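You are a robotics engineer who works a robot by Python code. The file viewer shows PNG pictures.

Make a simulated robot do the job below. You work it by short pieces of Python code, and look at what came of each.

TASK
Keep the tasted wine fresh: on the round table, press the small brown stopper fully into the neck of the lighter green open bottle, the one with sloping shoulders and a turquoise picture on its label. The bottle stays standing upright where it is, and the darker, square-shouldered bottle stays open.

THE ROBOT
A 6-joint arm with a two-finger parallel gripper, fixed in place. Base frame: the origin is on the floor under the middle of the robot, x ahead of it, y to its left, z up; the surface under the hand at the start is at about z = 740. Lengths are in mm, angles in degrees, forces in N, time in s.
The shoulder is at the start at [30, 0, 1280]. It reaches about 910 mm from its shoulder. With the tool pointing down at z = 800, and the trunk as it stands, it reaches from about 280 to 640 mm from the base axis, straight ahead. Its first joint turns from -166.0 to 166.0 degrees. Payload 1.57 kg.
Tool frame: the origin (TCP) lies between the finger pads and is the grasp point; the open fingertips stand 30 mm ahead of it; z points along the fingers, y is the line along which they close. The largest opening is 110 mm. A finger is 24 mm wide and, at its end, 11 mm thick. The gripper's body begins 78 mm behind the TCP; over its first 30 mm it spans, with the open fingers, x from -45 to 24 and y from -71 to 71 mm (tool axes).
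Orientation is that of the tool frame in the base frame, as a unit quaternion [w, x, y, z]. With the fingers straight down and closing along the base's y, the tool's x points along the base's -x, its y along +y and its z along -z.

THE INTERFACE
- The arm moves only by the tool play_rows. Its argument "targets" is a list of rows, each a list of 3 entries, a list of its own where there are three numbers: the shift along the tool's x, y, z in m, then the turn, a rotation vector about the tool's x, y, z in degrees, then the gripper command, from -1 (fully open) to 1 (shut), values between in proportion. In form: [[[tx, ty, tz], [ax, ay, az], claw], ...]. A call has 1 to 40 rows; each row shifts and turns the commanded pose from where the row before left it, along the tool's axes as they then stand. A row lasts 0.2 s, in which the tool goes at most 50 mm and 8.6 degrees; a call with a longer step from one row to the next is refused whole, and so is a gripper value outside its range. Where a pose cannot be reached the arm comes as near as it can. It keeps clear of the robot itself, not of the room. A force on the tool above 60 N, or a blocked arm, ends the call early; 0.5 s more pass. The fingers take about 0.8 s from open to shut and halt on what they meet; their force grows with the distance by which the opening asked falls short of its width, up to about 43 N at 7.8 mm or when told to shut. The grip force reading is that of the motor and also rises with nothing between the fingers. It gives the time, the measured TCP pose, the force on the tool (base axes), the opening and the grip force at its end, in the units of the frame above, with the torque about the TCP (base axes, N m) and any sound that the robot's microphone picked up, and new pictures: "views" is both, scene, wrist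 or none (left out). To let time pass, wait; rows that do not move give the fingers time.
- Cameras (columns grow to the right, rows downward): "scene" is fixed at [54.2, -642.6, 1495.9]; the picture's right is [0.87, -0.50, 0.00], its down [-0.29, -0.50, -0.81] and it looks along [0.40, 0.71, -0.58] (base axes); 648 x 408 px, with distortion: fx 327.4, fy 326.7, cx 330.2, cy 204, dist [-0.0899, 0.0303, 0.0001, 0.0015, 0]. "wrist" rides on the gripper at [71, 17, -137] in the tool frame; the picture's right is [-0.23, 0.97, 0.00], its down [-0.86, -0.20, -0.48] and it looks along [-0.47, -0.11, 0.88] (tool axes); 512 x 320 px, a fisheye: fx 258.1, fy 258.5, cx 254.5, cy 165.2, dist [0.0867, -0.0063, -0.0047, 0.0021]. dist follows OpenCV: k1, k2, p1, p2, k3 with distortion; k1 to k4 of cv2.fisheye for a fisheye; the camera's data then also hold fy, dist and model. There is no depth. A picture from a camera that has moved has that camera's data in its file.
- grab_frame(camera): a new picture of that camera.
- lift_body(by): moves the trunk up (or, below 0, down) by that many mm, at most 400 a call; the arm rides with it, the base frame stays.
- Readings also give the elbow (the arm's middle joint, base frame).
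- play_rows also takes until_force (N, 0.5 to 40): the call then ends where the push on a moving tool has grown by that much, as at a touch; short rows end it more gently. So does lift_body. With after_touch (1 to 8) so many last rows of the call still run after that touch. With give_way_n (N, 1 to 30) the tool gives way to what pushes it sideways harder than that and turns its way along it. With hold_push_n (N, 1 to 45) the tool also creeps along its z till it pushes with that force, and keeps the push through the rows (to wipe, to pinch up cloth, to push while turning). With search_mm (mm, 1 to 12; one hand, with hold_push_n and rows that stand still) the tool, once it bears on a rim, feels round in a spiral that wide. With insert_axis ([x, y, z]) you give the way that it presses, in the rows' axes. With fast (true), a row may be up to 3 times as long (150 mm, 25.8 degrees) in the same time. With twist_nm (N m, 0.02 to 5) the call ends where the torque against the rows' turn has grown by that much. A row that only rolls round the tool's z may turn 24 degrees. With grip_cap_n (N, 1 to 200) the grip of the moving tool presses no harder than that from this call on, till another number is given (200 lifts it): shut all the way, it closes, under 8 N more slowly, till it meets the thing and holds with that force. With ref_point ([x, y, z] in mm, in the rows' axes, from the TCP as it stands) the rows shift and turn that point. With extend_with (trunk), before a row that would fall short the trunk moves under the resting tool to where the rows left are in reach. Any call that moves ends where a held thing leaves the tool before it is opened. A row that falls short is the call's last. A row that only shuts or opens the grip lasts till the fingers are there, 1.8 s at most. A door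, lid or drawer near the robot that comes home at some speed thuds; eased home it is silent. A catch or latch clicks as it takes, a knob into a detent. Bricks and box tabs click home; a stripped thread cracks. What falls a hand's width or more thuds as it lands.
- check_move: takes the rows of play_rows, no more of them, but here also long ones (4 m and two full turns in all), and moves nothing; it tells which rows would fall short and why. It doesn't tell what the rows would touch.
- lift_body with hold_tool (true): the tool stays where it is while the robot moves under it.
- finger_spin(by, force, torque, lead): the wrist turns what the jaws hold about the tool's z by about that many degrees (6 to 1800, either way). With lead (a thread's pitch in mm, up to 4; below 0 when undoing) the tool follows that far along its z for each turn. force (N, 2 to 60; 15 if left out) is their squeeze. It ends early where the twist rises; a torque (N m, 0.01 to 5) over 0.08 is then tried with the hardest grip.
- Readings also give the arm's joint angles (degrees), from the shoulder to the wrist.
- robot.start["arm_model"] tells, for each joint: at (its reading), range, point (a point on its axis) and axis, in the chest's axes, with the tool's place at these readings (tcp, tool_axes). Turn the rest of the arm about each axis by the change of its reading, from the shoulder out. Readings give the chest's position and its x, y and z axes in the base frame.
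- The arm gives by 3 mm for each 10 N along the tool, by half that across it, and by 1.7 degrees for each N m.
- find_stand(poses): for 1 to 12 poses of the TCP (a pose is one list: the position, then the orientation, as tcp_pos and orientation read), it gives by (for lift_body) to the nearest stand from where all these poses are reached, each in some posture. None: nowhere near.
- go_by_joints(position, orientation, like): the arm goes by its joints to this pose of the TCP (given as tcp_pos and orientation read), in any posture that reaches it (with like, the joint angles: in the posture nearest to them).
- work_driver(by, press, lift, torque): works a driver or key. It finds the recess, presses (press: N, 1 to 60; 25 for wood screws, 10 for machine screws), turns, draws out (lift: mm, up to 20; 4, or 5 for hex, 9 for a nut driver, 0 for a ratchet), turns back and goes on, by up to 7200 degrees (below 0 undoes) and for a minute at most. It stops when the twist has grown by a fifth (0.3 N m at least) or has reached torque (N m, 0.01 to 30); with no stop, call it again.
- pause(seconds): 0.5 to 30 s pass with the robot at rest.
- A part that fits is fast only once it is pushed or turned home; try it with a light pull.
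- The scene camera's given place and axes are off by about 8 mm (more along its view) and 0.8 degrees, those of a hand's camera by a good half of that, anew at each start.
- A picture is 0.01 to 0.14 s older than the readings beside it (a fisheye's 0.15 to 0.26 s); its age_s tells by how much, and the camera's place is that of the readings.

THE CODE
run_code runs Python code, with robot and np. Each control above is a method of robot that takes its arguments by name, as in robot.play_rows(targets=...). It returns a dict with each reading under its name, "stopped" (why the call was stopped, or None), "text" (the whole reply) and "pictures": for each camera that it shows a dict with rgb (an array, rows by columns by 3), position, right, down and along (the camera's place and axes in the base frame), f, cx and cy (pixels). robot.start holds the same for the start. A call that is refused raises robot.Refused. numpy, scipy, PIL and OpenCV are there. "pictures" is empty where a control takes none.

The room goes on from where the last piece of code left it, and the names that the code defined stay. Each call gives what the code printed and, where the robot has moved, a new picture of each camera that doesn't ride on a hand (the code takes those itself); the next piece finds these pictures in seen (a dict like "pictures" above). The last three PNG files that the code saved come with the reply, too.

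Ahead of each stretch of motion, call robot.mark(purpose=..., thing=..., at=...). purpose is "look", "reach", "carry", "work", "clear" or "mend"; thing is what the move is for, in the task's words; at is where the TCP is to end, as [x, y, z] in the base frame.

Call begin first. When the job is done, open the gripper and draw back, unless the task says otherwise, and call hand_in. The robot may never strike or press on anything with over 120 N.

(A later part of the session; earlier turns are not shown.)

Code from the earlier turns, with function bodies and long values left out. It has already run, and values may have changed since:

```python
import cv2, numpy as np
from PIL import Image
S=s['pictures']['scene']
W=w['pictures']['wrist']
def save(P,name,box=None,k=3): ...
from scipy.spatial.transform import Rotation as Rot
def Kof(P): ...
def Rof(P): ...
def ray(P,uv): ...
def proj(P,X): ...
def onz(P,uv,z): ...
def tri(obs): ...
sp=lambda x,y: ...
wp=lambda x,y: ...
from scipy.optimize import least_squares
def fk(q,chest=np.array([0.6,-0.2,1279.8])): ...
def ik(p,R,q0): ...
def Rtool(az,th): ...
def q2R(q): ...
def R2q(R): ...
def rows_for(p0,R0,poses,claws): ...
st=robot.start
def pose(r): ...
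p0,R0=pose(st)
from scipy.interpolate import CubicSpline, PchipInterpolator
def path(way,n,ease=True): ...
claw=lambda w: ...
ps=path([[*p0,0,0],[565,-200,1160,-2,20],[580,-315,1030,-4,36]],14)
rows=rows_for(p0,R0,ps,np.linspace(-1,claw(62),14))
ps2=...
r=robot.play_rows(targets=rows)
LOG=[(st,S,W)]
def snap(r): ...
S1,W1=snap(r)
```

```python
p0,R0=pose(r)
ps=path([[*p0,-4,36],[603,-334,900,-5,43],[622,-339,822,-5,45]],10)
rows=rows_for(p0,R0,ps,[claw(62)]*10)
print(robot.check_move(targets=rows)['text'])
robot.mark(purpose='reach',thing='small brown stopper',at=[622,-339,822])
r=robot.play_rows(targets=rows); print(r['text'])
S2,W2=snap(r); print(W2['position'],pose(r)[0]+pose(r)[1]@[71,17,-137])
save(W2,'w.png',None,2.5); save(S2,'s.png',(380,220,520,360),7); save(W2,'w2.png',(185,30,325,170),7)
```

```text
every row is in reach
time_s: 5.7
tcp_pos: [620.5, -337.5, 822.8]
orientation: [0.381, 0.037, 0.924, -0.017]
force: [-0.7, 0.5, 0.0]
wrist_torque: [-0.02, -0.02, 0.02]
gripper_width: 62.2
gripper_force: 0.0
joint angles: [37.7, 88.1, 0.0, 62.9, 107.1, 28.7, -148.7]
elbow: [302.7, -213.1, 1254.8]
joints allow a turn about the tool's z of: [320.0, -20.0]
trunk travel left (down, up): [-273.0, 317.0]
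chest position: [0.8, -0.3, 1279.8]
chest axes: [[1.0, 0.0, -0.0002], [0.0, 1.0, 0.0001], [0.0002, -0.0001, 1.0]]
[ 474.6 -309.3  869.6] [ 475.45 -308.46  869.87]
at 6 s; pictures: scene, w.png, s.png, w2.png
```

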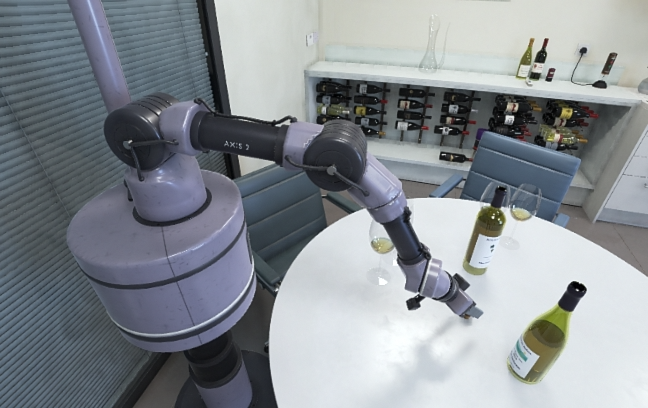

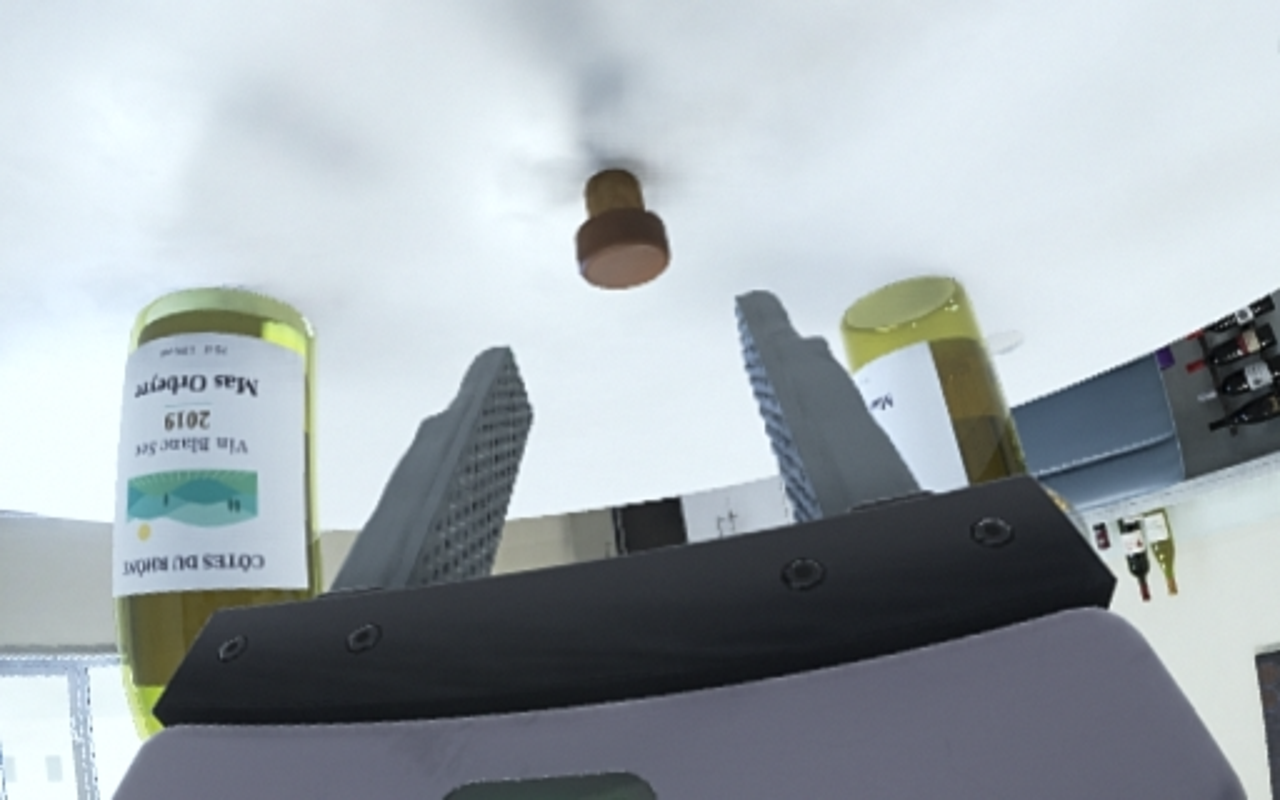

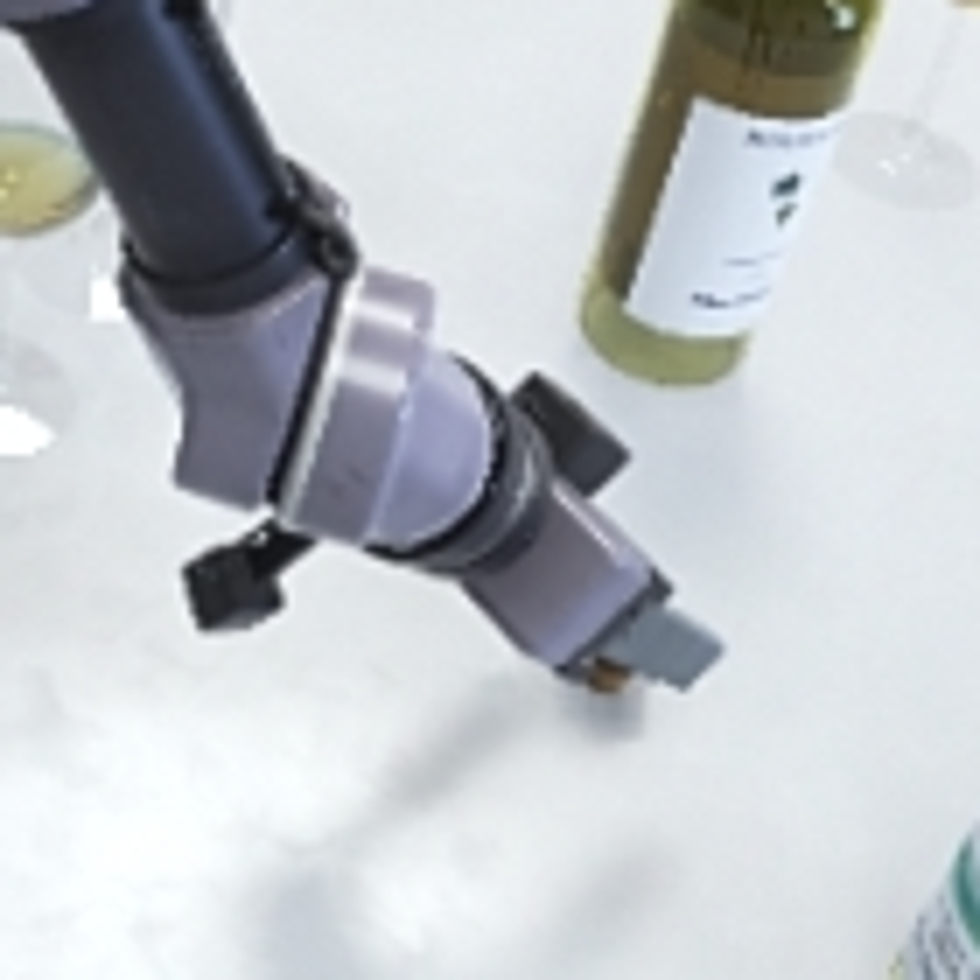

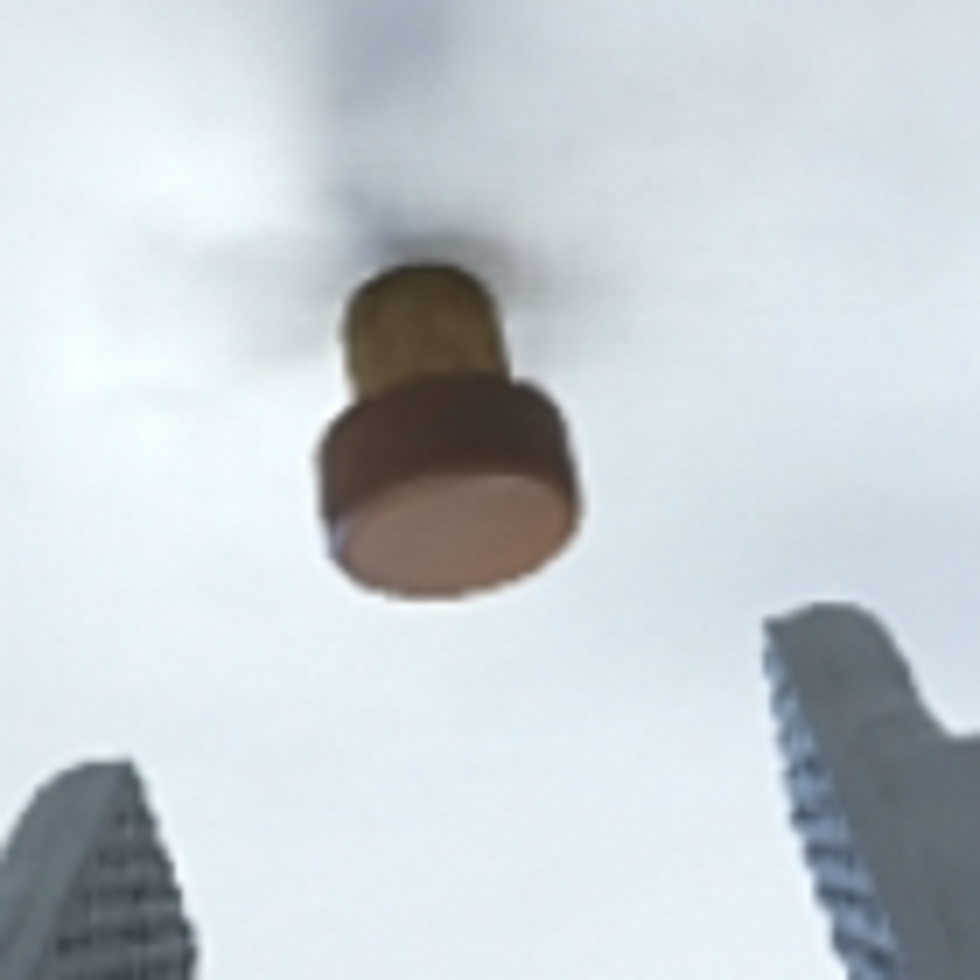

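```python
def contour(P,box,thr=None,k=8,seed=None):
    g=np.asarray(P['rgb']).astype(np.float32)[box[1]:box[3],box[0]:box[2],2]
    g=cv2.resize(g,None,fx=k,fy=k,interpolation=cv2.INTER_CUBIC)
    if thr is None:
        bg=np.percentile(g,75); fg=np.median(g[g<bg*0.55]); thr=(bg*.95+fg)/2
    cs,_=cv2.findContours((g<thr).astype(np.uint8),cv2.RETR_EXTERNAL,cv2.CHAIN_APPROX_NONE)
    c=max(cs,key=cv2.contourArea)[:,0].astype(float)
    return (c+.5)/k-.5+box[:2]
from scipy.ndimage import map_coordinates, gaussian_filter1d
def refine(P,c,step=6,rng=2.0):
    cs=gaussian_filter1d(c,8,axis=0,mode='wrap'); t=np.roll(cs,-3,0)-np.roll(cs,3,0); n=np.c_[t[:,1],-t[:,0]]; n/=np.linalg.norm(n,axis=1)[:,None]
    g=np.asarray(P['rgb']).astype(float).mean(2); out=[]
    s=np.linspace(-rng,rng,41)
    for p,nn in zip(c[::step],n[::step]):
        q=p+s[:,None]*nn; v=map_coordinates(g,[q[:,1],q[:,0]],order=3)
        d=np.abs(gaussian_filter1d(v,3,order=1)); out.append(q[np.argmax(d)])
    return np.array(out)
C0=refine(W,contour(W,(143,125,165,146))); C1=refine(W1,contour(W1,(208,3,241,38),thr=100)); C2=refine(W2,contour(W2,(222,60,276,122),thr=135))
def corr(P,c,dp=0):
    Q=dict(P);R=Rof(P);Q['position']=P['position']+R@c[:3]+dp;R=R@Rot.from_rotvec(np.radians(c[3:6])).as_matrix()
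    Q['right'],Q['down'],Q['along']=R.T;return Q
ang=np.linspace(0,2*np.pi,72,endpoint=False)
def circ(x,y,z,r): return np.c_[x+r*np.cos(ang),y+r*np.sin(ang),np.full(len(ang),z)]
from scipy.spatial import ConvexHull
def sdh(pts,c):
    e=ConvexHull(pts).equations; return (c@e[:,:2].T+e[:,2]).max(1)
def stop_parts(m):
    x,y,z,L,rp,H,rc=m
    return [np.r_[circ(x,y,z,rp-1.2),circ(x,y,z+2,rp),circ(x,y,z+L,rp)],np.r_[circ(x,y,z+L,rc-.8),circ(x,y,z+L+.8,rc),circ(x,y,z+L+H-1.2,rc),circ(x,y,z+L+H,rc-1.2)]]
def sil(P,parts,c): return np.min([sdh(proj(P,a),c) for a in parts],0)
# camera in tool frame
def camtool(r,P):
    p,R=pose(r);Q=dict(P);Q['position']=R.T@(P['position']-p)
    for k in('right','down','along'):Q[k]=R.T@P[k]
    return Q
for rr,_,P in LOG:
    Q=camtool(rr,P);print(Q['position'],Q['right']*100,Q['along']*100)
WT=camtool(st,W); WT['position']=np.mean([camtool(a,c)['position'] for a,b,c in LOG],0)
fing=[((12,-54.85),(172.1,145.3)),((-12,-54.85),(182.9,171.5)),((12,54.85),(328.7,110.9)),((-12,54.85),(331.3,141.5)),((12,-31.1),(185+132/7-.5,30+760/7-.5)),((12,31.1),(185+764/7-.5,30+621/7-.5)),((-12,-31.1),(185+199/7-.5,30+950/7-.5))]
bt=[(W,(28+245/16-.5,180+512/16-.5)),(W1,(66+412/14-.5,180+805/14-.5))]
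def res(v):
    c=v[:6];m=v[6:13];B=v[13:16];dp=v[16:25].reshape(3,3);ft=v[25:27]
    Ps=[corr(P,c,d) for P,d in zip((W,W1,W2),dp)];parts=stop_parts(m)
    o=[sil(P,parts,C)/0.3*np.sqrt(15/len(C)) for P,C in zip(Ps,(C0,C1,C2))]
    T=corr(WT,c)
    o+=[(proj(T,[x,y+np.sign(y)*ft[1],30+ft[0]])[0]-uv)/0.6 for (x,y),uv in fing]
    o+=[(proj(Ps[i],B)[0]-bt[i][1])/0.7 for i in range(2)]
    o+=[c[:3]/3,c[3:]/0.35,dp.ravel()/0.6,ft/[0.7,0.4]]
    return np.concatenate(o)
v0=np.r_[np.zeros(6),648,-341,740,18,9,12,14.5,652,-516,1034,np.zeros(11)]
f=least_squares(res,v0,loss='soft_l1');v=f.x;sd=np.sqrt(np.diag(np.linalg.inv(f.jac.T@f.jac)))
print(v[:6],sd[:6]);print(v[6:13],sd[6:13]);print(v[13:16],sd[13:16]);print(v[16:],f.cost)
def overlay(P,box,k,sets,name):
    im=np.array(Image.fromarray(np.asarray(P['rgb']).astype(np.uint8)).crop(box).resize(((box[2]-box[0])*k,(box[3]-box[1])*k),Image.BICUBIC))
    for pts,col in sets:
        for p in pts: cv2.circle(im,tuple(np.round((p-box[:2]+.5)*k-.5).astype(int).tolist()),1,col,-1)
    Image.fromarray(im).save(name)
overlay(W2,(215,55,285,125),12,[(C2,(255,0,0)),(proj(corr(W2,v[:6],v[22:25]),np.vstack(stop_parts(v[6:13]))),(0,255,0))],'w.png')
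overlay(W1,(204,0,244,40),20,[(C1,(255,0,0)),(proj(corr(W1,v[:6],v[19:22]),np.vstack(stop_parts(v[6:13]))),(0,255,0))],'w2.png')
```

```text
[  71.66   18.84 -137.3 ] [-22.86  97.34   0.01] [-46.66 -10.97  87.77]
[  71.99   16.51 -137.3 ] [-22.49  97.44   0.  ] [-46.63 -10.76  87.81]
[  71.74   16.1  -137.36] [-22.78  97.37  -0.01] [-46.43 -10.86  87.9 ]
[ 1.19  0.02 -0.5  -0.14  0.22 -0.21] [0.56 0.97 1.9  0.23 0.15 0.22]
[ 651.52 -339.29  733.37   20.18    9.35   13.57   14.6 ] [2.5  1.17 1.81 0.47 0.17 0.46 0.17]
[ 660.57 -522.83 1030.74] [2.92 3.09 2.85]
[ 0.36 -0.11  0.3  -0.93  1.34 -2.95  0.21 -0.65  0.38 -0.22  1.43] 28.673099663363736
at 6 s; pictures: w.png, w2.png
```

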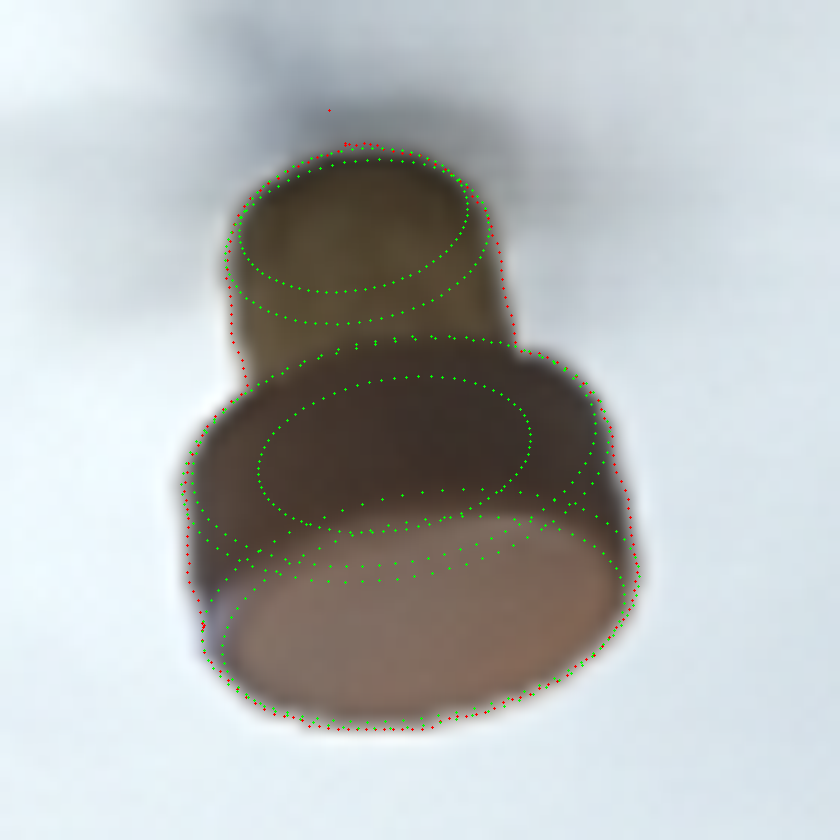

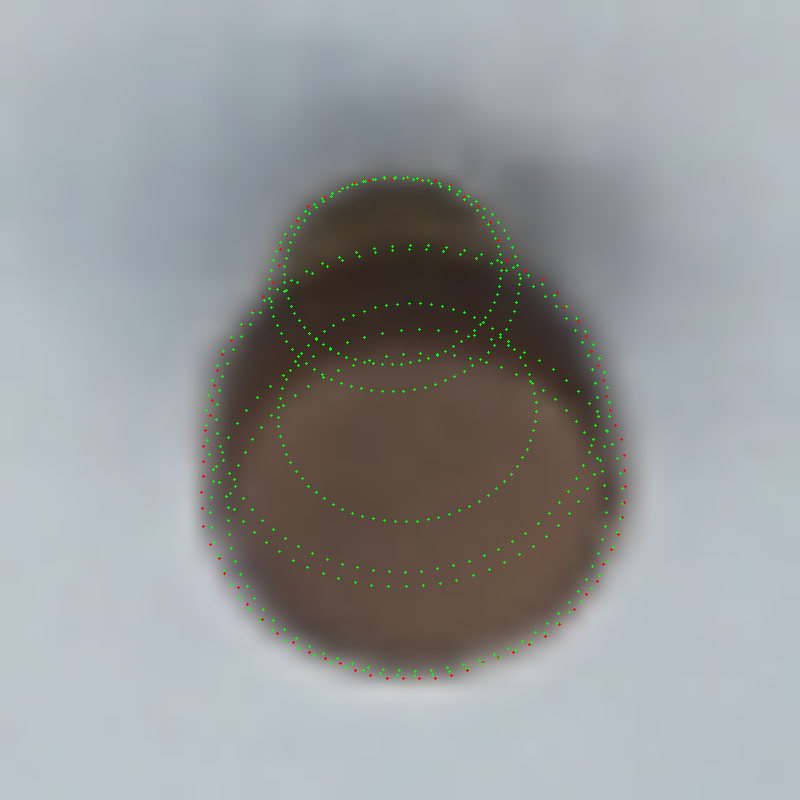

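```python
def matches(Pa,Pb,tol=1.2):
    sift=cv2.SIFT_create(contrastThreshold=0.02)
    def kp(P):
        g=cv2.resize(cv2.cvtColor(np.asarray(P['rgb']).astype(np.uint8),cv2.COLOR_RGB2GRAY),None,fx=2,fy=2,interpolation=cv2.INTER_CUBIC)
        k,d=sift.detectAndCompute(g,None);return (np.array([a.pt for a in k])+.25)/2-.5,d
    ka,da=kp(Pa);kb,db=kp(Pb);out=[]
    for m,n in cv2.BFMatcher().knnMatch(da,db,k=2):
        if m.distance<.8*n.distance:
            a,b=ka[m.queryIdx],kb[m.trainIdx]
            if np.linalg.norm(a-b)<2: continue
            if abs(epi(Pa,Pb,a,b))<tol: out.append((a,b))
    return out
def epi(Pa,Pb,a,b):
    o1,d1=ray(Pa,a);o2,d2=ray(Pb,b);n=np.cross(o2-o1,d1);n/=np.linalg.norm(n);return np.degrees(n@d2)
M12=matches(W1,W2);M01=matches(W,W1)
for a,b in M12: print(a,b,round(epi(W1,W2,a,b),2),tri([(W1,a),(W2,b)])[0].round(0))
print()
for a,b in M01: print(a,b,round(epi(W,W1,a,b),2),tri([(W,a),(W1,b)])[0].round(0))
for i in range(3):
    g=robot.grab_frame(camera='wrist');print(g.keys(),g['pictures']['wrist']['position'])
```

```text
[ 14.05 282.77] [ 15.73 271.14] 0.04 [ 2697. -4667.   965.]
[ 18.9  282.46] [ 21.08 270.72] -0.07 [ 2702. -4504.   957.]
[ 19.33 285.85] [ 23.47 272.73] -0.36 [ 2900. -4824.   998.]
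[ 33.7 282.2] [ 36.16 268.11] -0.16 [ 3000. -4553.   924.]
[ 38.78 278.82] [ 41.08 265.23] -0.2 [ 2887. -4218.   880.]
[ 40.44 276.49] [ 38.47 262.26] 0.56 [ 2842. -4159.   841.]
[98.91 85.19] [ 59.06 225.65] -0.67 [ 622. -520.  836.]
[99.57 73.93] [ 60.51 132.17] 0.34 [ 700. -634.  682.]
[109.58  84.04] [ 72.95 224.61] -0.4 [ 628. -505.  837.]
[109.98  63.34] [ 68.34 177.19] -0.85 [ 625. -512.  793.]
[111.46  59.41] [ 65.65 140.61] 0.68 [ 648. -546.  740.]
[118.4   61.67] [ 78.45 172.4 ] -0.4 [ 630. -502.  790.]
[143.6 164.6] [131.22 194.09] 1.18 [1066. -788.  687.]
[192.11 216.19] [195.26 198.22] -1.12 [ 2678. -1393.   367.]
[202.99 181.16] [200.55 188.8 ] 0.62 [1462. -747.  608.]
[311.97  68.24] [387.61 190.53] 0.17 [ 704. -242.  847.]
[312.05  68.33] [387.61 190.53] 0.18 [ 704. -242.  847.]
[321.76  67.54] [378.92 132.36] -0.47 [ 793. -207.  764.]
[422.58 139.65] [458.26 174.61] 0.04 [1107.   71.  812.]
[437.91 171.94] [457.6  179.12] -0.36 [1548.  321.  790.]
[451.03 242.55] [453.14 226.56] -0.17 [2902.  940. 1103.]
[451.6 234.6] [454.59 219.55] -0.18 [2799.  918. 1037.]
[451.73 232.17] [455.23 217.13] -0.24 [2778.  917. 1017.]
[453.53 228.31] [457.06 213.7 ] -0.18 [2751.  930.  991.]
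[456.74 245.7 ] [459.43 230.82] -0.26 [2784.  929. 1144.]
[457.37 232.13] [460.72 217.79] -0.19 [2738.  949. 1034.]
[457.43 238.09] [460.02 222.53] -0.21 [2860.  996. 1082.]
[458.87 220.65] [463.22 206.43] -0.23 [2701.  979.  945.]
[459.09 233.11] [462.13 218.71] -0.16 [2756.  971. 1046.]
[459.3 235.7] [462.31 221.2 ] -0.2 [2762.  969. 1068.]
[460.91 228.  ] [464.66 214.01] -0.21 [2704.  977. 1011.]
[463.05 219.64] [466.92 204.2 ] -0.25 [2822. 1093.  939.]
[466.34 158.47] [484.99 167.06] 0.24 [1528.  469.  773.]
[466.51 249.32] [468.68 235.07] -0.22 [2757.  996. 1201.]
[466.51 249.32] [468.68 235.07] -0.22 [2757.  996. 1201.]
[466.93 161.07] [475.83 146.52] -0.24 [2501. 1156.  502.]
[466.93 161.07] [475.83 146.52] -0.24 [2501. 1156.  502.]
[467.5  252.45] [469.43 238.45] -0.2 [2741.  988. 1229.]
[471.56 163.  ] [480.54 148.41] -0.3 [2513. 1203.  526.]
[474.55 169.17] [482.5  156.04] -0.11 [2485. 1180.  595.]
[475.69 170.73] [484.59 157.41] -0.31 [2459. 1171.  615.]
[475.69 170.73] [484.59 157.41] -0.31 [2459. 1171.  615.]
[476.74 180.17] [484.99 167.06] -0.33 [2484. 1161.  689.]
[477.3  182.81] [485.06 170.02] -0.27 [2490. 1158.  711.]
[485.1  153.45] [495.44 140.58] -0.26 [2369. 1268.  521.]
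[485.92 167.05] [495.47 155.  ] -0.29 [2375. 1221.  631.]
[487.17 163.52] [497.33 151.69] -0.32 [2338. 1219.  615.]
[487.39 163.74] [497.33 151.69] -0.31 [2358. 1236.  612.]
[487.64 171.38] [497.57 159.06] -0.45 [2378. 1225.  667.]
[487.81 166.06] [497.55 154.01] -0.31 [2370. 1240.  629.]
[489.05 155.71] [499.53 142.96] -0.33 [2366. 1296.  549.]
[489.38 166.96] [498.71 155.5 ] -0.22 [2358. 1239.  644.]
[489.75 149.26] [500.86 137.23] -0.26 [2296. 1273.  520.]
[490.02 164.42] [499.85 152.29] -0.32 [2372. 1270.  621.]
[490.71 152.84] [501.5  140.74] -0.28 [2319. 1285.  544.]
[491.83 153.96] [502.78 142.07] -0.31 [2305. 1280.  559.]
[492.41 163.51] [502.31 152.21] -0.25 [2329. 1261.  631.]
[492.41 163.51] [502.31 152.21] -0.25 [2329. 1261.  631.]
[492.89 161.54] [503.02 149.96] -0.28 [2334. 1278.  615.]
[492.93 167.05] [502.78 155.64] -0.31 [2340. 1261.  656.]
[493.88 150.68] [504.53 139.08] -0.19 [2302. 1310.  540.]
[495.27 165.73] [505.15 154.47] -0.3 [2334. 1284.  653.]
[497.45 168.13] [507.4  157.36] -0.32 [2312. 1276.  682.]
[497.57 148.18] [508.65 136.62] -0.23 [2285. 1345.  533.]
[498.38 171.9 ] [507.77 161.46] -0.27 [2320. 1274.  712.]
[500.64 172.62] [509.82 162.59] -0.22 [2311. 1284.  726.]
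[501.54 277.38] [500.66 264.71] -0.18 [2682. 1216. 1529.]

[ 92.7 159.2] [125.49  91.33] 0.28 [ 637. -482.  852.]
[ 96.99 152.41] [125.59  74.72] 0.37 [ 631. -483.  825.]
[101.17 146.56] [125.36  59.13] 0.35 [ 628. -488.  792.]
[285.45 217.57] [410.24 123.56] -0.13 [910. -46. 856.]
[468.17 265.4 ] [482.81 130.45] 0.31 [2266. 1275.  357.]
[468.17 265.4 ] [482.81 130.45] 0.31 [2266. 1275.  357.]
[472.87 268.38] [488.29 133.68] 0.1 [2226. 1270.  416.]
[472.94 268.1 ] [488.29 133.68] 0.15 [2223. 1270.  416.]
[478.58 242.91] [495.18 108.51] 0.05 [2198. 1454.  228.]
[481.98 242.5 ] [498.66 109.65] 0.17 [2167. 1455.  258.]
[482.34 239.3 ] [499.93 105.69] -0.01 [2151. 1470.  237.]
[483.76 274.91] [497.79 142.84] 0.22 [2198. 1294.  518.]
[486.66 238.06] [503.28 106.28] 0.22 [2152. 1510.  245.]
[487.1  244.03] [503.36 111.64] 0.08 [2170. 1491.  286.]
[490.84 290.1 ] [502.06 158.8 ] 0.29 [2231. 1291.  640.]
dict_keys(['stopped', 'text', 'taken', 'pictures']) [ 474.6 -309.3  869.6]
dict_keys(['stopped', 'text', 'taken', 'pictures']) [ 474.6 -309.3  869.6]
dict_keys(['stopped', 'text', 'taken', 'pictures']) [ 474.6 -309.3  869.6]
at 6 s; pictures: none, as the robot has not moved
```

```python
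MM=[(1,2,a,b) for a,b in M12 if np.linalg.norm(tri([(W1,a),(W2,b)])[0])>2300 and -0.4<epi(W1,W2,a,b)<0.1]
MM=MM[:5]+MM[5::3]+[(0,1,a,b) for a,b in M01]
def res2(v):
    c=v[:6];m=v[6:13];B=v[13:16];dp=v[16:25].reshape(3,3);ft=v[25:27];dr=v[27:36].reshape(3,3);eb=v[36]
    Ps=[corr(P,c+np.r_[0,0,0,e],d) for P,d,e in zip((W,W1,W2),dp,dr)];parts=stop_parts(m)
    o=[(sil(P,parts,C)-eb)/0.3*np.sqrt(15/len(C)) for P,C in zip(Ps,(C0,C1,C2))]
    T=corr(WT,c)
    o+=[(proj(T,[x,y+np.sign(y)*ft[1],30+ft[0]])[0]-uv)/0.6 for (x,y),uv in fing]
    o+=[(proj(Ps[i],B)[0]-bt[i][1])/0.7 for i in range(2)]
    o+=[[epi(Ps[i],Ps[j],a,b)/0.12 for i,j,a,b in MM]]
    o+=[c[:3]/3,c[3:]/0.35,dp.ravel()/0.6,ft/[0.7,0.6],dr.ravel()/0.12,[eb/0.4]]
    return np.concatenate(o)
f=least_squares(res2,np.r_[v,np.zeros(10)],loss='soft_l1',f_scale=2);v2=f.x;sd=np.sqrt(np.diag(np.linalg.inv(f.jac.T@f.jac)))
print(v2[:6],sd[:6]);print(v2[6:13],sd[6:13]);print(v2[13:16],sd[13:16]);print(v2[16:],f.cost)
T=corr(WT,v2[:6])
for (x,y),uv in fing: print(proj(T,[x,y+np.sign(y)*v2[26],30+v2[25]])[0]-uv)
```

```text
[ 1.43  0.05  0.46 -0.09  0.15 -0.19] [0.53 0.92 1.58 0.24 0.15 0.16]
[ 652.04 -339.54  733.23   20.26    9.39   13.54   14.67] [2.23 0.81 1.69 0.46 0.23 0.47 0.26]
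[ 660.71 -522.15 1031.34] [2.65 2.86 1.66]
[ 0.09  0.08  0.16 -0.16  0.33 -0.54  0.07 -0.42  0.35 -0.06  1.28 -0.09
  0.02 -0.07  0.26  0.06  0.07 -0.08 -0.09  0.01 -0.05] 41.71383973507185
[ 0.32 -0.69]
[0.74 1.06]
[-0.82 -0.25]
[0.03 0.69]
[-0.45 -0.71]
[ 0.29 -0.78]
[-0.04  1.23]
at 6 s; pictures: none, as the robot has not moved
```

```python
MOUNT=np.array([71.6,17.0,-137.3])
def tcp_from_cam(P):
    R=Rof(P)@Rof(WT).T; return P['position']-R@MOUNT,R
print(tcp_from_cam(W2)[0],pose(r)[0])
p0,R0=pose(r); p0=(p0+tcp_from_cam(W2)[0])/2
G=np.array([639.3,-338.4,783.7])
ps=path([[*p0,-5,45],[*G,-5,45]],5)
rows=rows_for(p0,R0,ps,np.linspace(claw(56),claw(44),5))
robot.mark(purpose='reach',thing='small brown stopper',at=G.tolist())
r=robot.play_rows(targets=rows); print(r['text'])
S3,W3=snap(r); print(tcp_from_cam(W3)[0])
overlay(W3,(200,90,310,190),9,[(proj(corr(W3,v2[:6]),np.vstack(stop_parts(v2[6:13]))),(0,255,0))],'w.png')
save(S3,'s.png',(430,275,500,345),14)
```

```text
[ 620.2  -338.21  822.35] [ 620.5 -337.5  822.8]
time_s: 7.0
tcp_pos: [637.0, -340.4, 785.4]
orientation: [0.384, 0.041, 0.922, -0.015]
force: [0.0, -0.9, -0.1]
wrist_torque: [-0.01, -0.01, -0.01]
gripper_width: 44.2
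gripper_force: 0.1
joint angles: [36.8, 97.9, 0.0, 47.5, 97.6, 26.5, -135.7]
elbow: [296.4, -200.8, 1198.1]
joints allow a turn about the tool's z of: [310.0, -30.0]
trunk travel left (down, up): [-273.0, 317.0]
chest position: [0.7, -0.2, 1279.8]
chest axes: [[1.0, 0.0, 0.0], [0.0, 1.0, 0.0], [0.0, 0.0, 1.0]]
[ 638.5  -340.32  785.18]
at 7 s; pictures: scene, w.png, s.png
```

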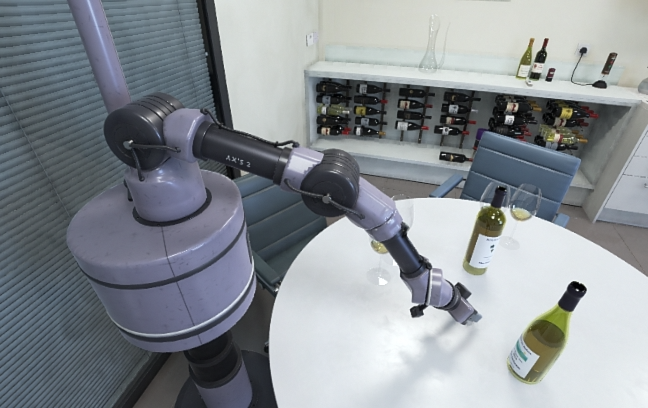

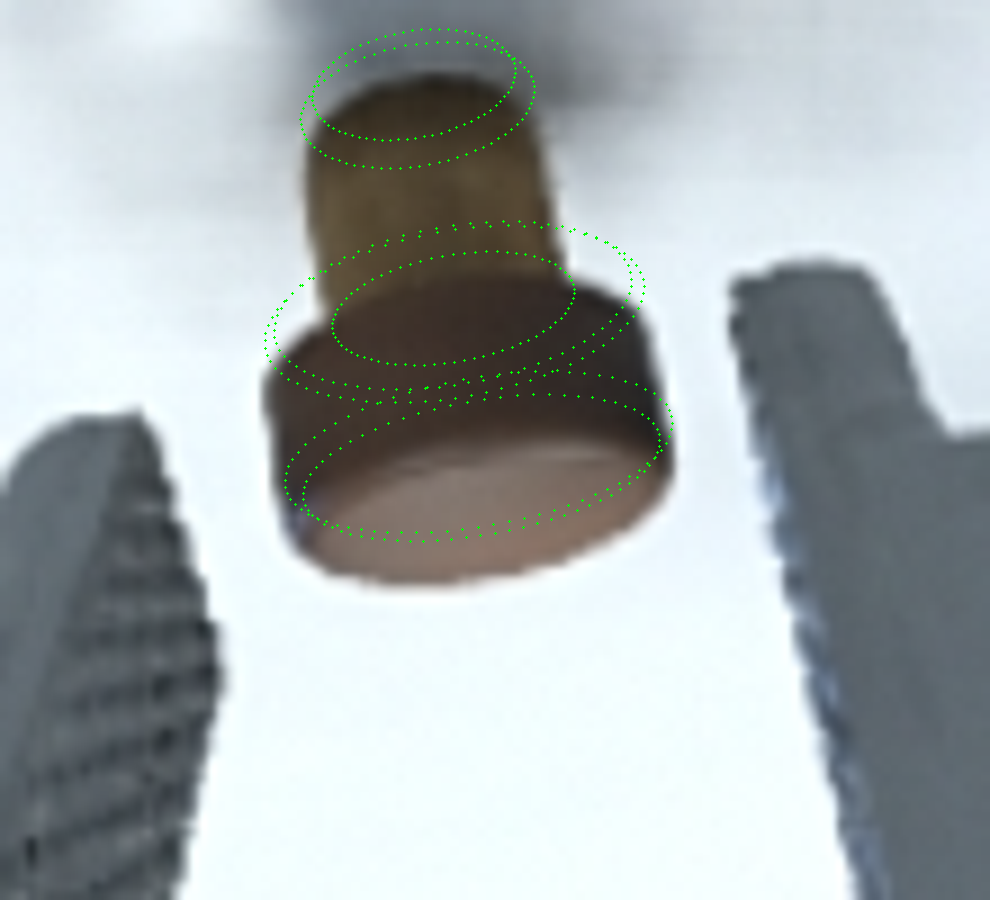

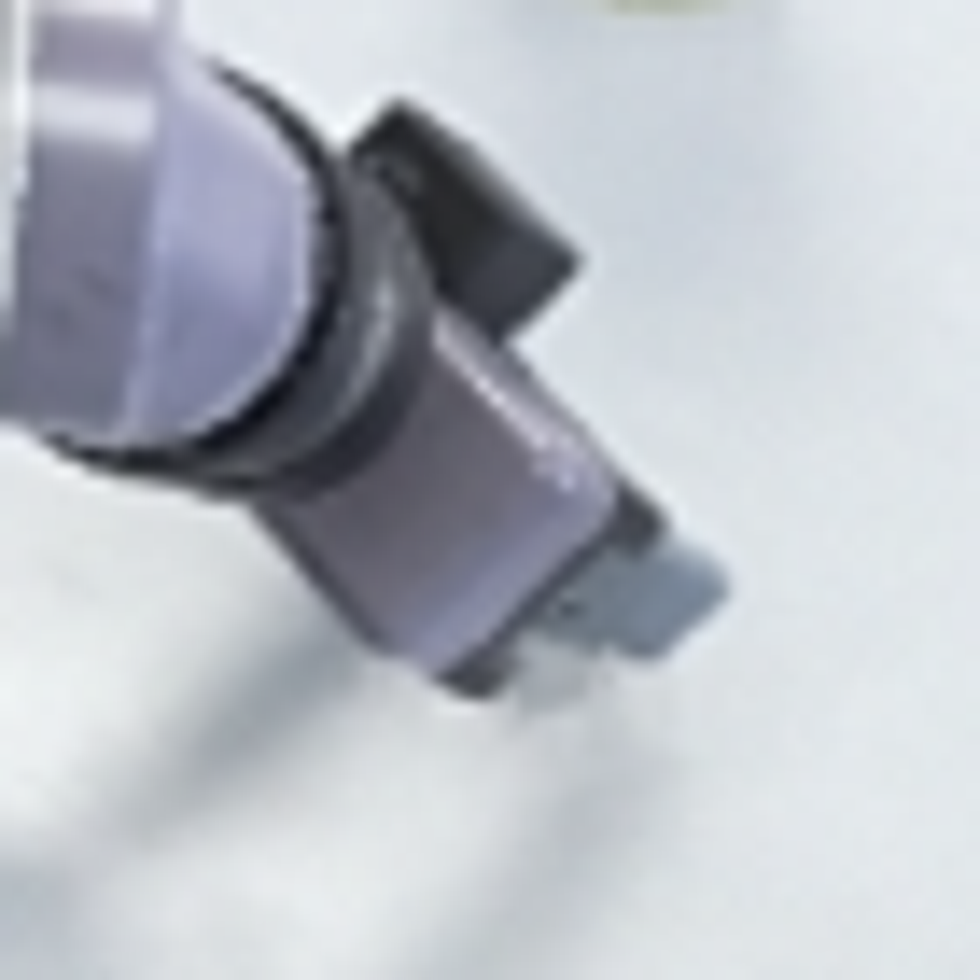

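```python
C3=refine(W3,contour(W3,(226,94,279,160),thr=105))
C3=C3[C3[:,1]>101]
fing+=[((12,-22.1),(200+140/9-.5,90+410/9-.5)),((12,22.1),(200+729/9-.5,90+279/9-.5))]
def res3(v):
    c=v[:6];m=v[6:13];B=v[13:16];dp=v[16:28].reshape(4,3);ft=v[28:30];dr=v[30:42].reshape(4,3);eb=v[42]
    Ps=[corr(P,c+np.r_[0,0,0,e],d) for P,d,e in zip((W,W1,W2,W3),dp,dr)];parts=stop_parts(m)
    o=[(sil(P,parts,C)-eb)/0.3*np.sqrt(15/len(C)) for P,C in zip(Ps,(C0,C1,C2,C3))]
    T=corr(WT,c)
    o+=[(proj(T,[x*.94,y+np.sign(y)*ft[1],30+ft[0]])[0]-uv)/0.6 for (x,y),uv in fing]
    o+=[(proj(Ps[i],B)[0]-bt[i][1])/0.7 for i in range(2)]
    o+=[[epi(Ps[i],Ps[j],a,b)/0.12 for i,j,a,b in MM]]
    o+=[c[:3]/3,c[3:]/0.35,dp.ravel()/1.0,ft/[0.7,0.6],dr.ravel()/0.2,[eb/0.4]]
    return np.concatenate(o)
f=least_squares(res3,np.r_[v2[:16],np.zeros(27)],loss='soft_l1',f_scale=2);v3=f.x;sd=np.sqrt(np.diag(np.linalg.inv(f.jac.T@f.jac)))
print(v3[:6],sd[:6]);print(v3[6:13],sd[6:13]);print(v3[13:16],sd[13:16]);print(v3[16:],f.cost)
P3=corr(W3,v3[:6]+np.r_[0,0,0,v3[39:42]],v3[25:28]);T=corr(WT,v3[:6])
X=np.array([v3[6],v3[7],v3[8]+v3[9]]);Xt=Rof(T)@Rof(P3).T@(X-P3['position'])+T['position']
print('cap underside in tool',Xt,'rel. to corner (fwd,left,up)',Rtool(0,45)@(Xt-[12,0,30]))
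overlay(W3,(200,90,310,190),9,[(C3,(255,0,0)),(proj(P3,np.vstack(stop_parts(v3[6:13]))),(0,255,0))],'w.png')
for rr,_,P in LOG: print(fk(rr['joint angles'])[0],rr['tcp_pos'],tcp_from_cam(P)[0])
```

```text
[ 1.91  0.05  3.2  -0.07  0.02 -0.2 ] [0.62 0.9  1.39 0.25 0.19 0.14]
[ 652.37 -339.74  735.99   20.13    9.38   13.     14.57] [2.11 0.88 1.76 0.35 0.2  0.33 0.24]
[ 661.23 -521.01 1031.14] [2.7  2.93 1.75]
[ 0.1  -0.09  0.08 -0.13  0.39 -0.34 -0.03 -0.58  1.76  0.06  0.26 -1.26
 -0.16  0.65 -0.18 -0.02 -0.04  0.24  0.06  0.07 -0.17 -0.06  0.01  0.12
 -0.   -0.05 -0.03] 38.44657395312153
cap underside in tool [ 9.92  1.51 29.19] rel. to corner (fwd,left,up) [0.9  1.51 2.05]
[ 541.19  -44.83 1232.01] [541.1, -44.7, 1232.5] [ 541.03  -42.86 1232.5 ]
[ 581.41 -315.15 1029.31] [581.2, -314.8, 1029.0] [ 580.87 -314.94 1028.69]
[ 620.3  -338.92  822.81] [620.5, -337.5, 822.8] [ 620.2  -338.21  822.35]
[ 639.04 -341.16  785.5 ] [637.0, -340.4, 785.4] [ 638.5  -340.32  785.18]
at 7 s; pictures: w.png
```

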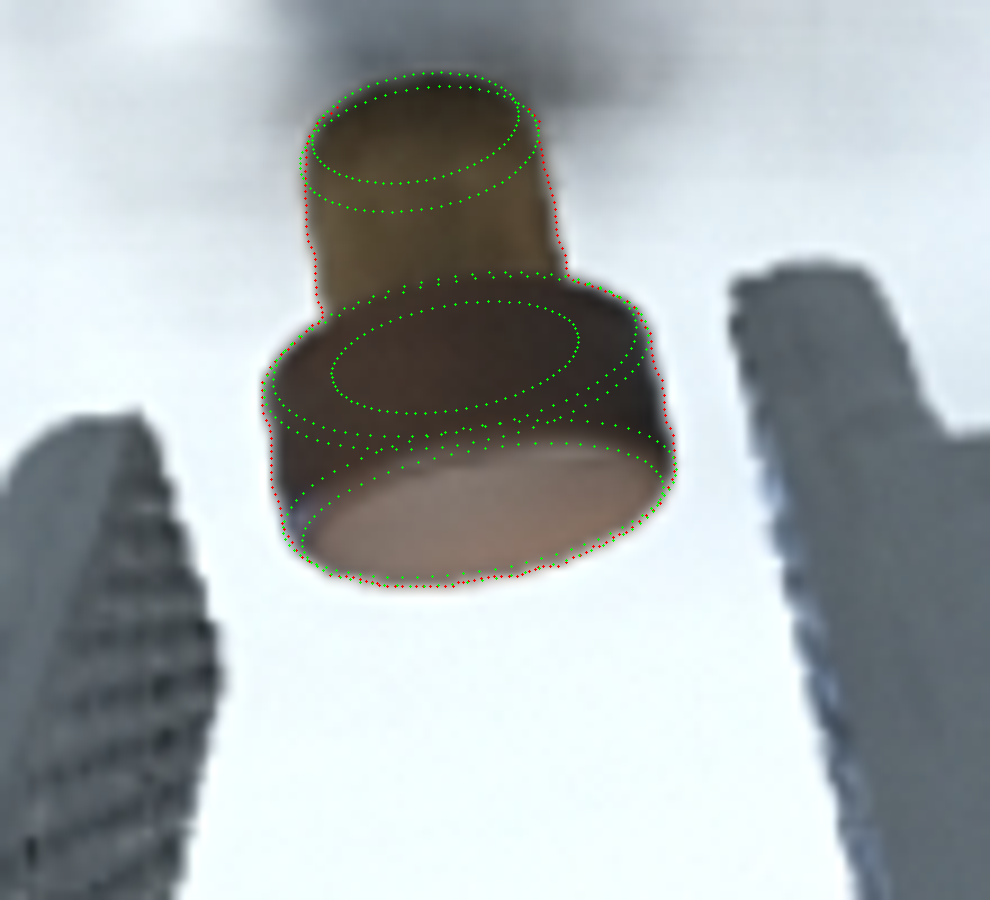

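```python
R0=Rtool(0,45)
d=R0.T@np.array([0.6,1.3,1.8])/1000
robot.mark(purpose='reach',thing='small brown stopper',at=[639,-339,787])
r=robot.play_rows(targets=[[d.tolist(),[0,0,0],claw(39)],[[0,0,0],[0,0,0],claw(33)],[[0,0,0],[0,0,0],claw(27)],[[0,0,0],[0,0,0],1]]); print(r['text'])
S4,W4=snap(r); print(tcp_from_cam(W4)[0])
save(W4,'w.png',(200,90,310,190),9)
```

```text
time_s: 9.0
tcp_pos: [639.5, -339.5, 786.0]
orientation: [0.384, 0.042, 0.922, -0.015]
force: [0.5, 0.1, -0.6]
mean force: [0.21, -0.13, 0.35]
wrist_torque: [0.0, -0.02, 0.02]
gripper_width: 27.9
gripper_force: 42.2
joint angles: [36.5, 97.8, 0.0, 47.5, 98.0, 26.3, -135.6]
elbow: [299.6, -198.9, 1195.5]
joints allow a turn about the tool's z of: [310.0, -30.0]
trunk travel left (down, up): [-273.0, 317.0]
chest position: [0.6, -0.2, 1279.8]
chest axes: [[1.0, 0.0, 0.0], [0.0, 1.0, 0.0], [0.0, 0.0, 1.0]]
[ 639.37 -339.35  785.7 ]
at 9 s; pictures: scene, w.png
```

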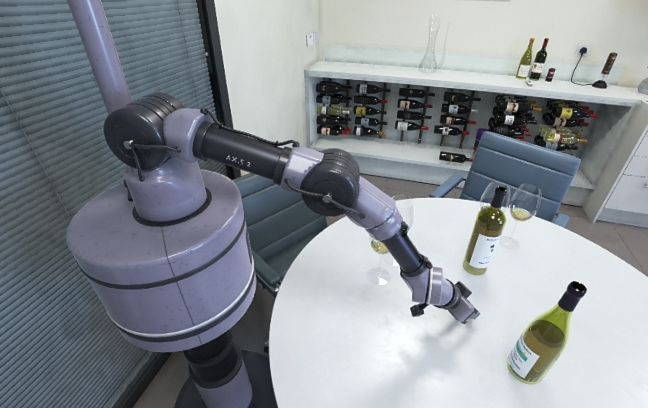

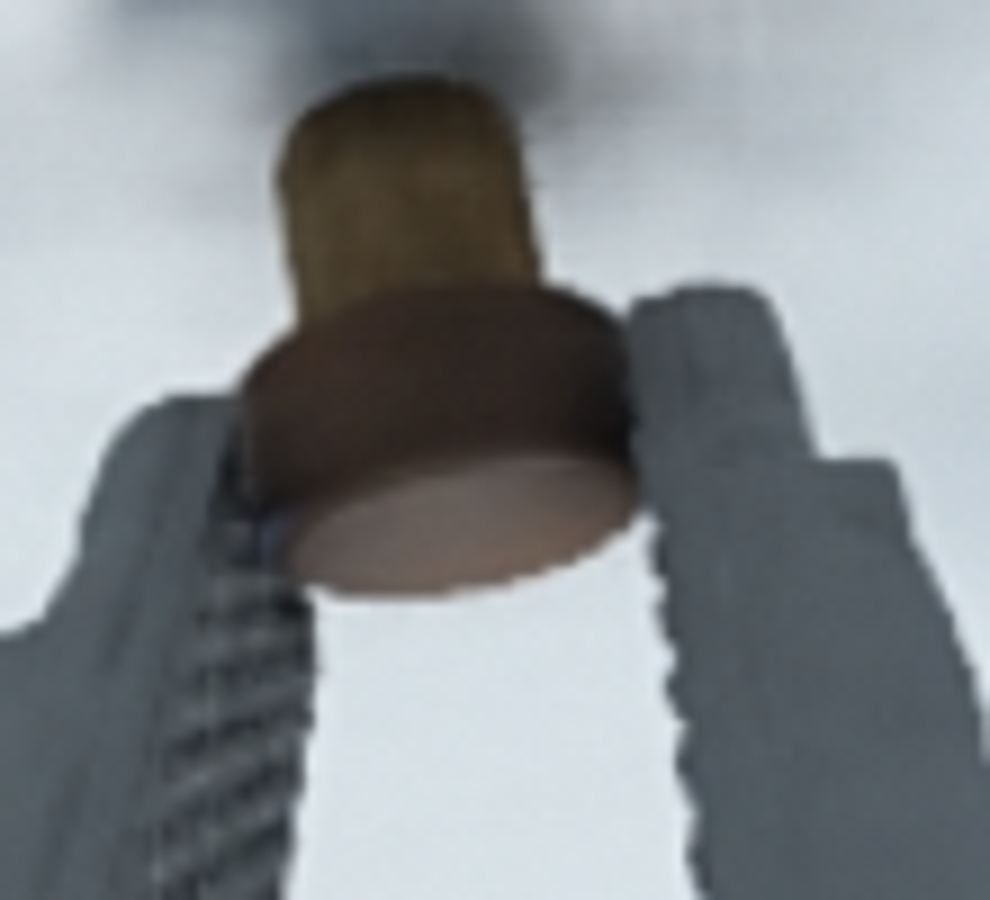

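```python
p0,R0=pose(r)
AZ=-34
H=np.array([661,-521,1031.])-Rtool(AZ,45)@np.array([10.5,0,29.3])+[0,0,20+20]
print(H)
ps=path([[*p0,-5,45],[638,-342,860,-5,45],[638,-365,1010,-9,45],[643,-435,1100,-20,45],[*H,AZ,45]],17)
q=np.array(r['joint angles'])
for p,R in ps:
    q,e=ik(p,R,q);print(p.round(0),q.round(0),round(e,1))
rows=rows_for(p0,R0,ps,[1]*17)
print(robot.check_move(targets=rows+[[(Rtool(0,45).T@[0,0,-0.045]).tolist(),[0,0,0],1]])['text'])
```

```text
[ 649.98 -513.57 1099.14]
[ 639. -340.  798.] [  37.   95.    0.   51.  100.   26. -138.] 0.0
[ 639. -340.  815.] [  37.   92.    0.   55.  102.   27. -140.] 0.0
[ 638. -341.  836.] [  37.   88.    0.   60.  103.   27. -141.] 0.0
[ 638. -342.  861.] [  37.   84.    0.   64.  103.   27. -141.] 0.0
[ 638. -344.  890.] [  37.   79.    0.   68.  102.   27. -140.] 0.0
[ 638. -348.  922.] [  37.   75.    0.   72.  100.   26. -138.] 0.0
[ 638. -352.  954.] [  37.   70.    0.   75.   97.   25. -133.] 0.0
[ 638. -359.  987.] [  37.   66.    0.   76.   93.   24. -127.] 0.0
[ 638. -367. 1017.] [  38.   62.    0.   77.   87.   23. -120.] 0.0
[ 639. -382. 1050.] [  38.   59.    0.   77.   78.   21. -108.] 0.0
[ 640. -403. 1080.] [ 39.  57.  -0.  74.  65.  21. -92.] 0.0
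[ 642. -425. 1098.] [ 40.  57.  -0.  70.  54.  20. -78.] 0.0
[ 644. -445. 1100.] [ 40.  59.  -0.  66.  45.  20. -66.] 0.0
[ 646. -466. 1100.] [ 40.  61.   0.  62.  35.  19. -54.] 0.0
[ 647. -486. 1100.] [ 41.  64.  -0.  57.  24.  20. -41.] 0.0
[ 649. -502. 1099.] [ 41.  66.  -0.  52.  15.  22. -31.] 0.0
[ 650. -514. 1099.] [ 41.  68.  -0.  47.   9.  24. -25.] 0.0
every row is in reach
at 9 s; pictures: scene
```

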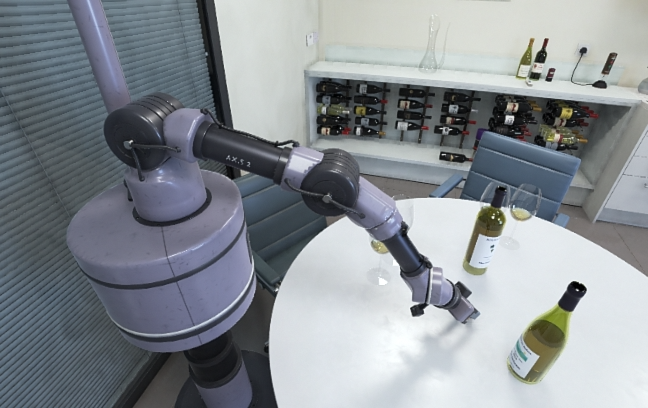

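```python
robot.mark(purpose='carry',thing='small brown stopper',at=H.tolist())
r=robot.play_rows(targets=rows); print(r['text'])
S5,W5=snap(r); print(tcp_from_cam(W5)[0])
save(W5,'w.png',(170,20,330,180),6); save(S5,'s.png',(535,240,615,320),12)
```

```text
time_s: 12.8
tcp_pos: [648.5, -511.9, 1099.6]
orientation: [0.367, 0.27, 0.883, -0.111]
force: [0.2, 0.1, 0.1]
wrist_torque: [0.02, -0.01, -0.02]
gripper_width: 27.9
gripper_force: 41.7
joint angles: [41.2, 67.7, 0.0, 48.3, 9.7, 22.9, -25.5]
elbow: [281.6, -217.7, 1376.7]
joints allow a turn about the tool's z of: [200.0, -150.0]
trunk travel left (down, up): [-273.0, 317.0]
chest position: [0.6, -0.3, 1279.8]
chest axes: [[1.0, 0.0, 0.0], [0.0, 1.0, 0.0001], [0.0, -0.0001, 1.0]]
[ 648.68 -513.05 1099.04]
at 13 s; pictures: scene, w.png, s.png
```

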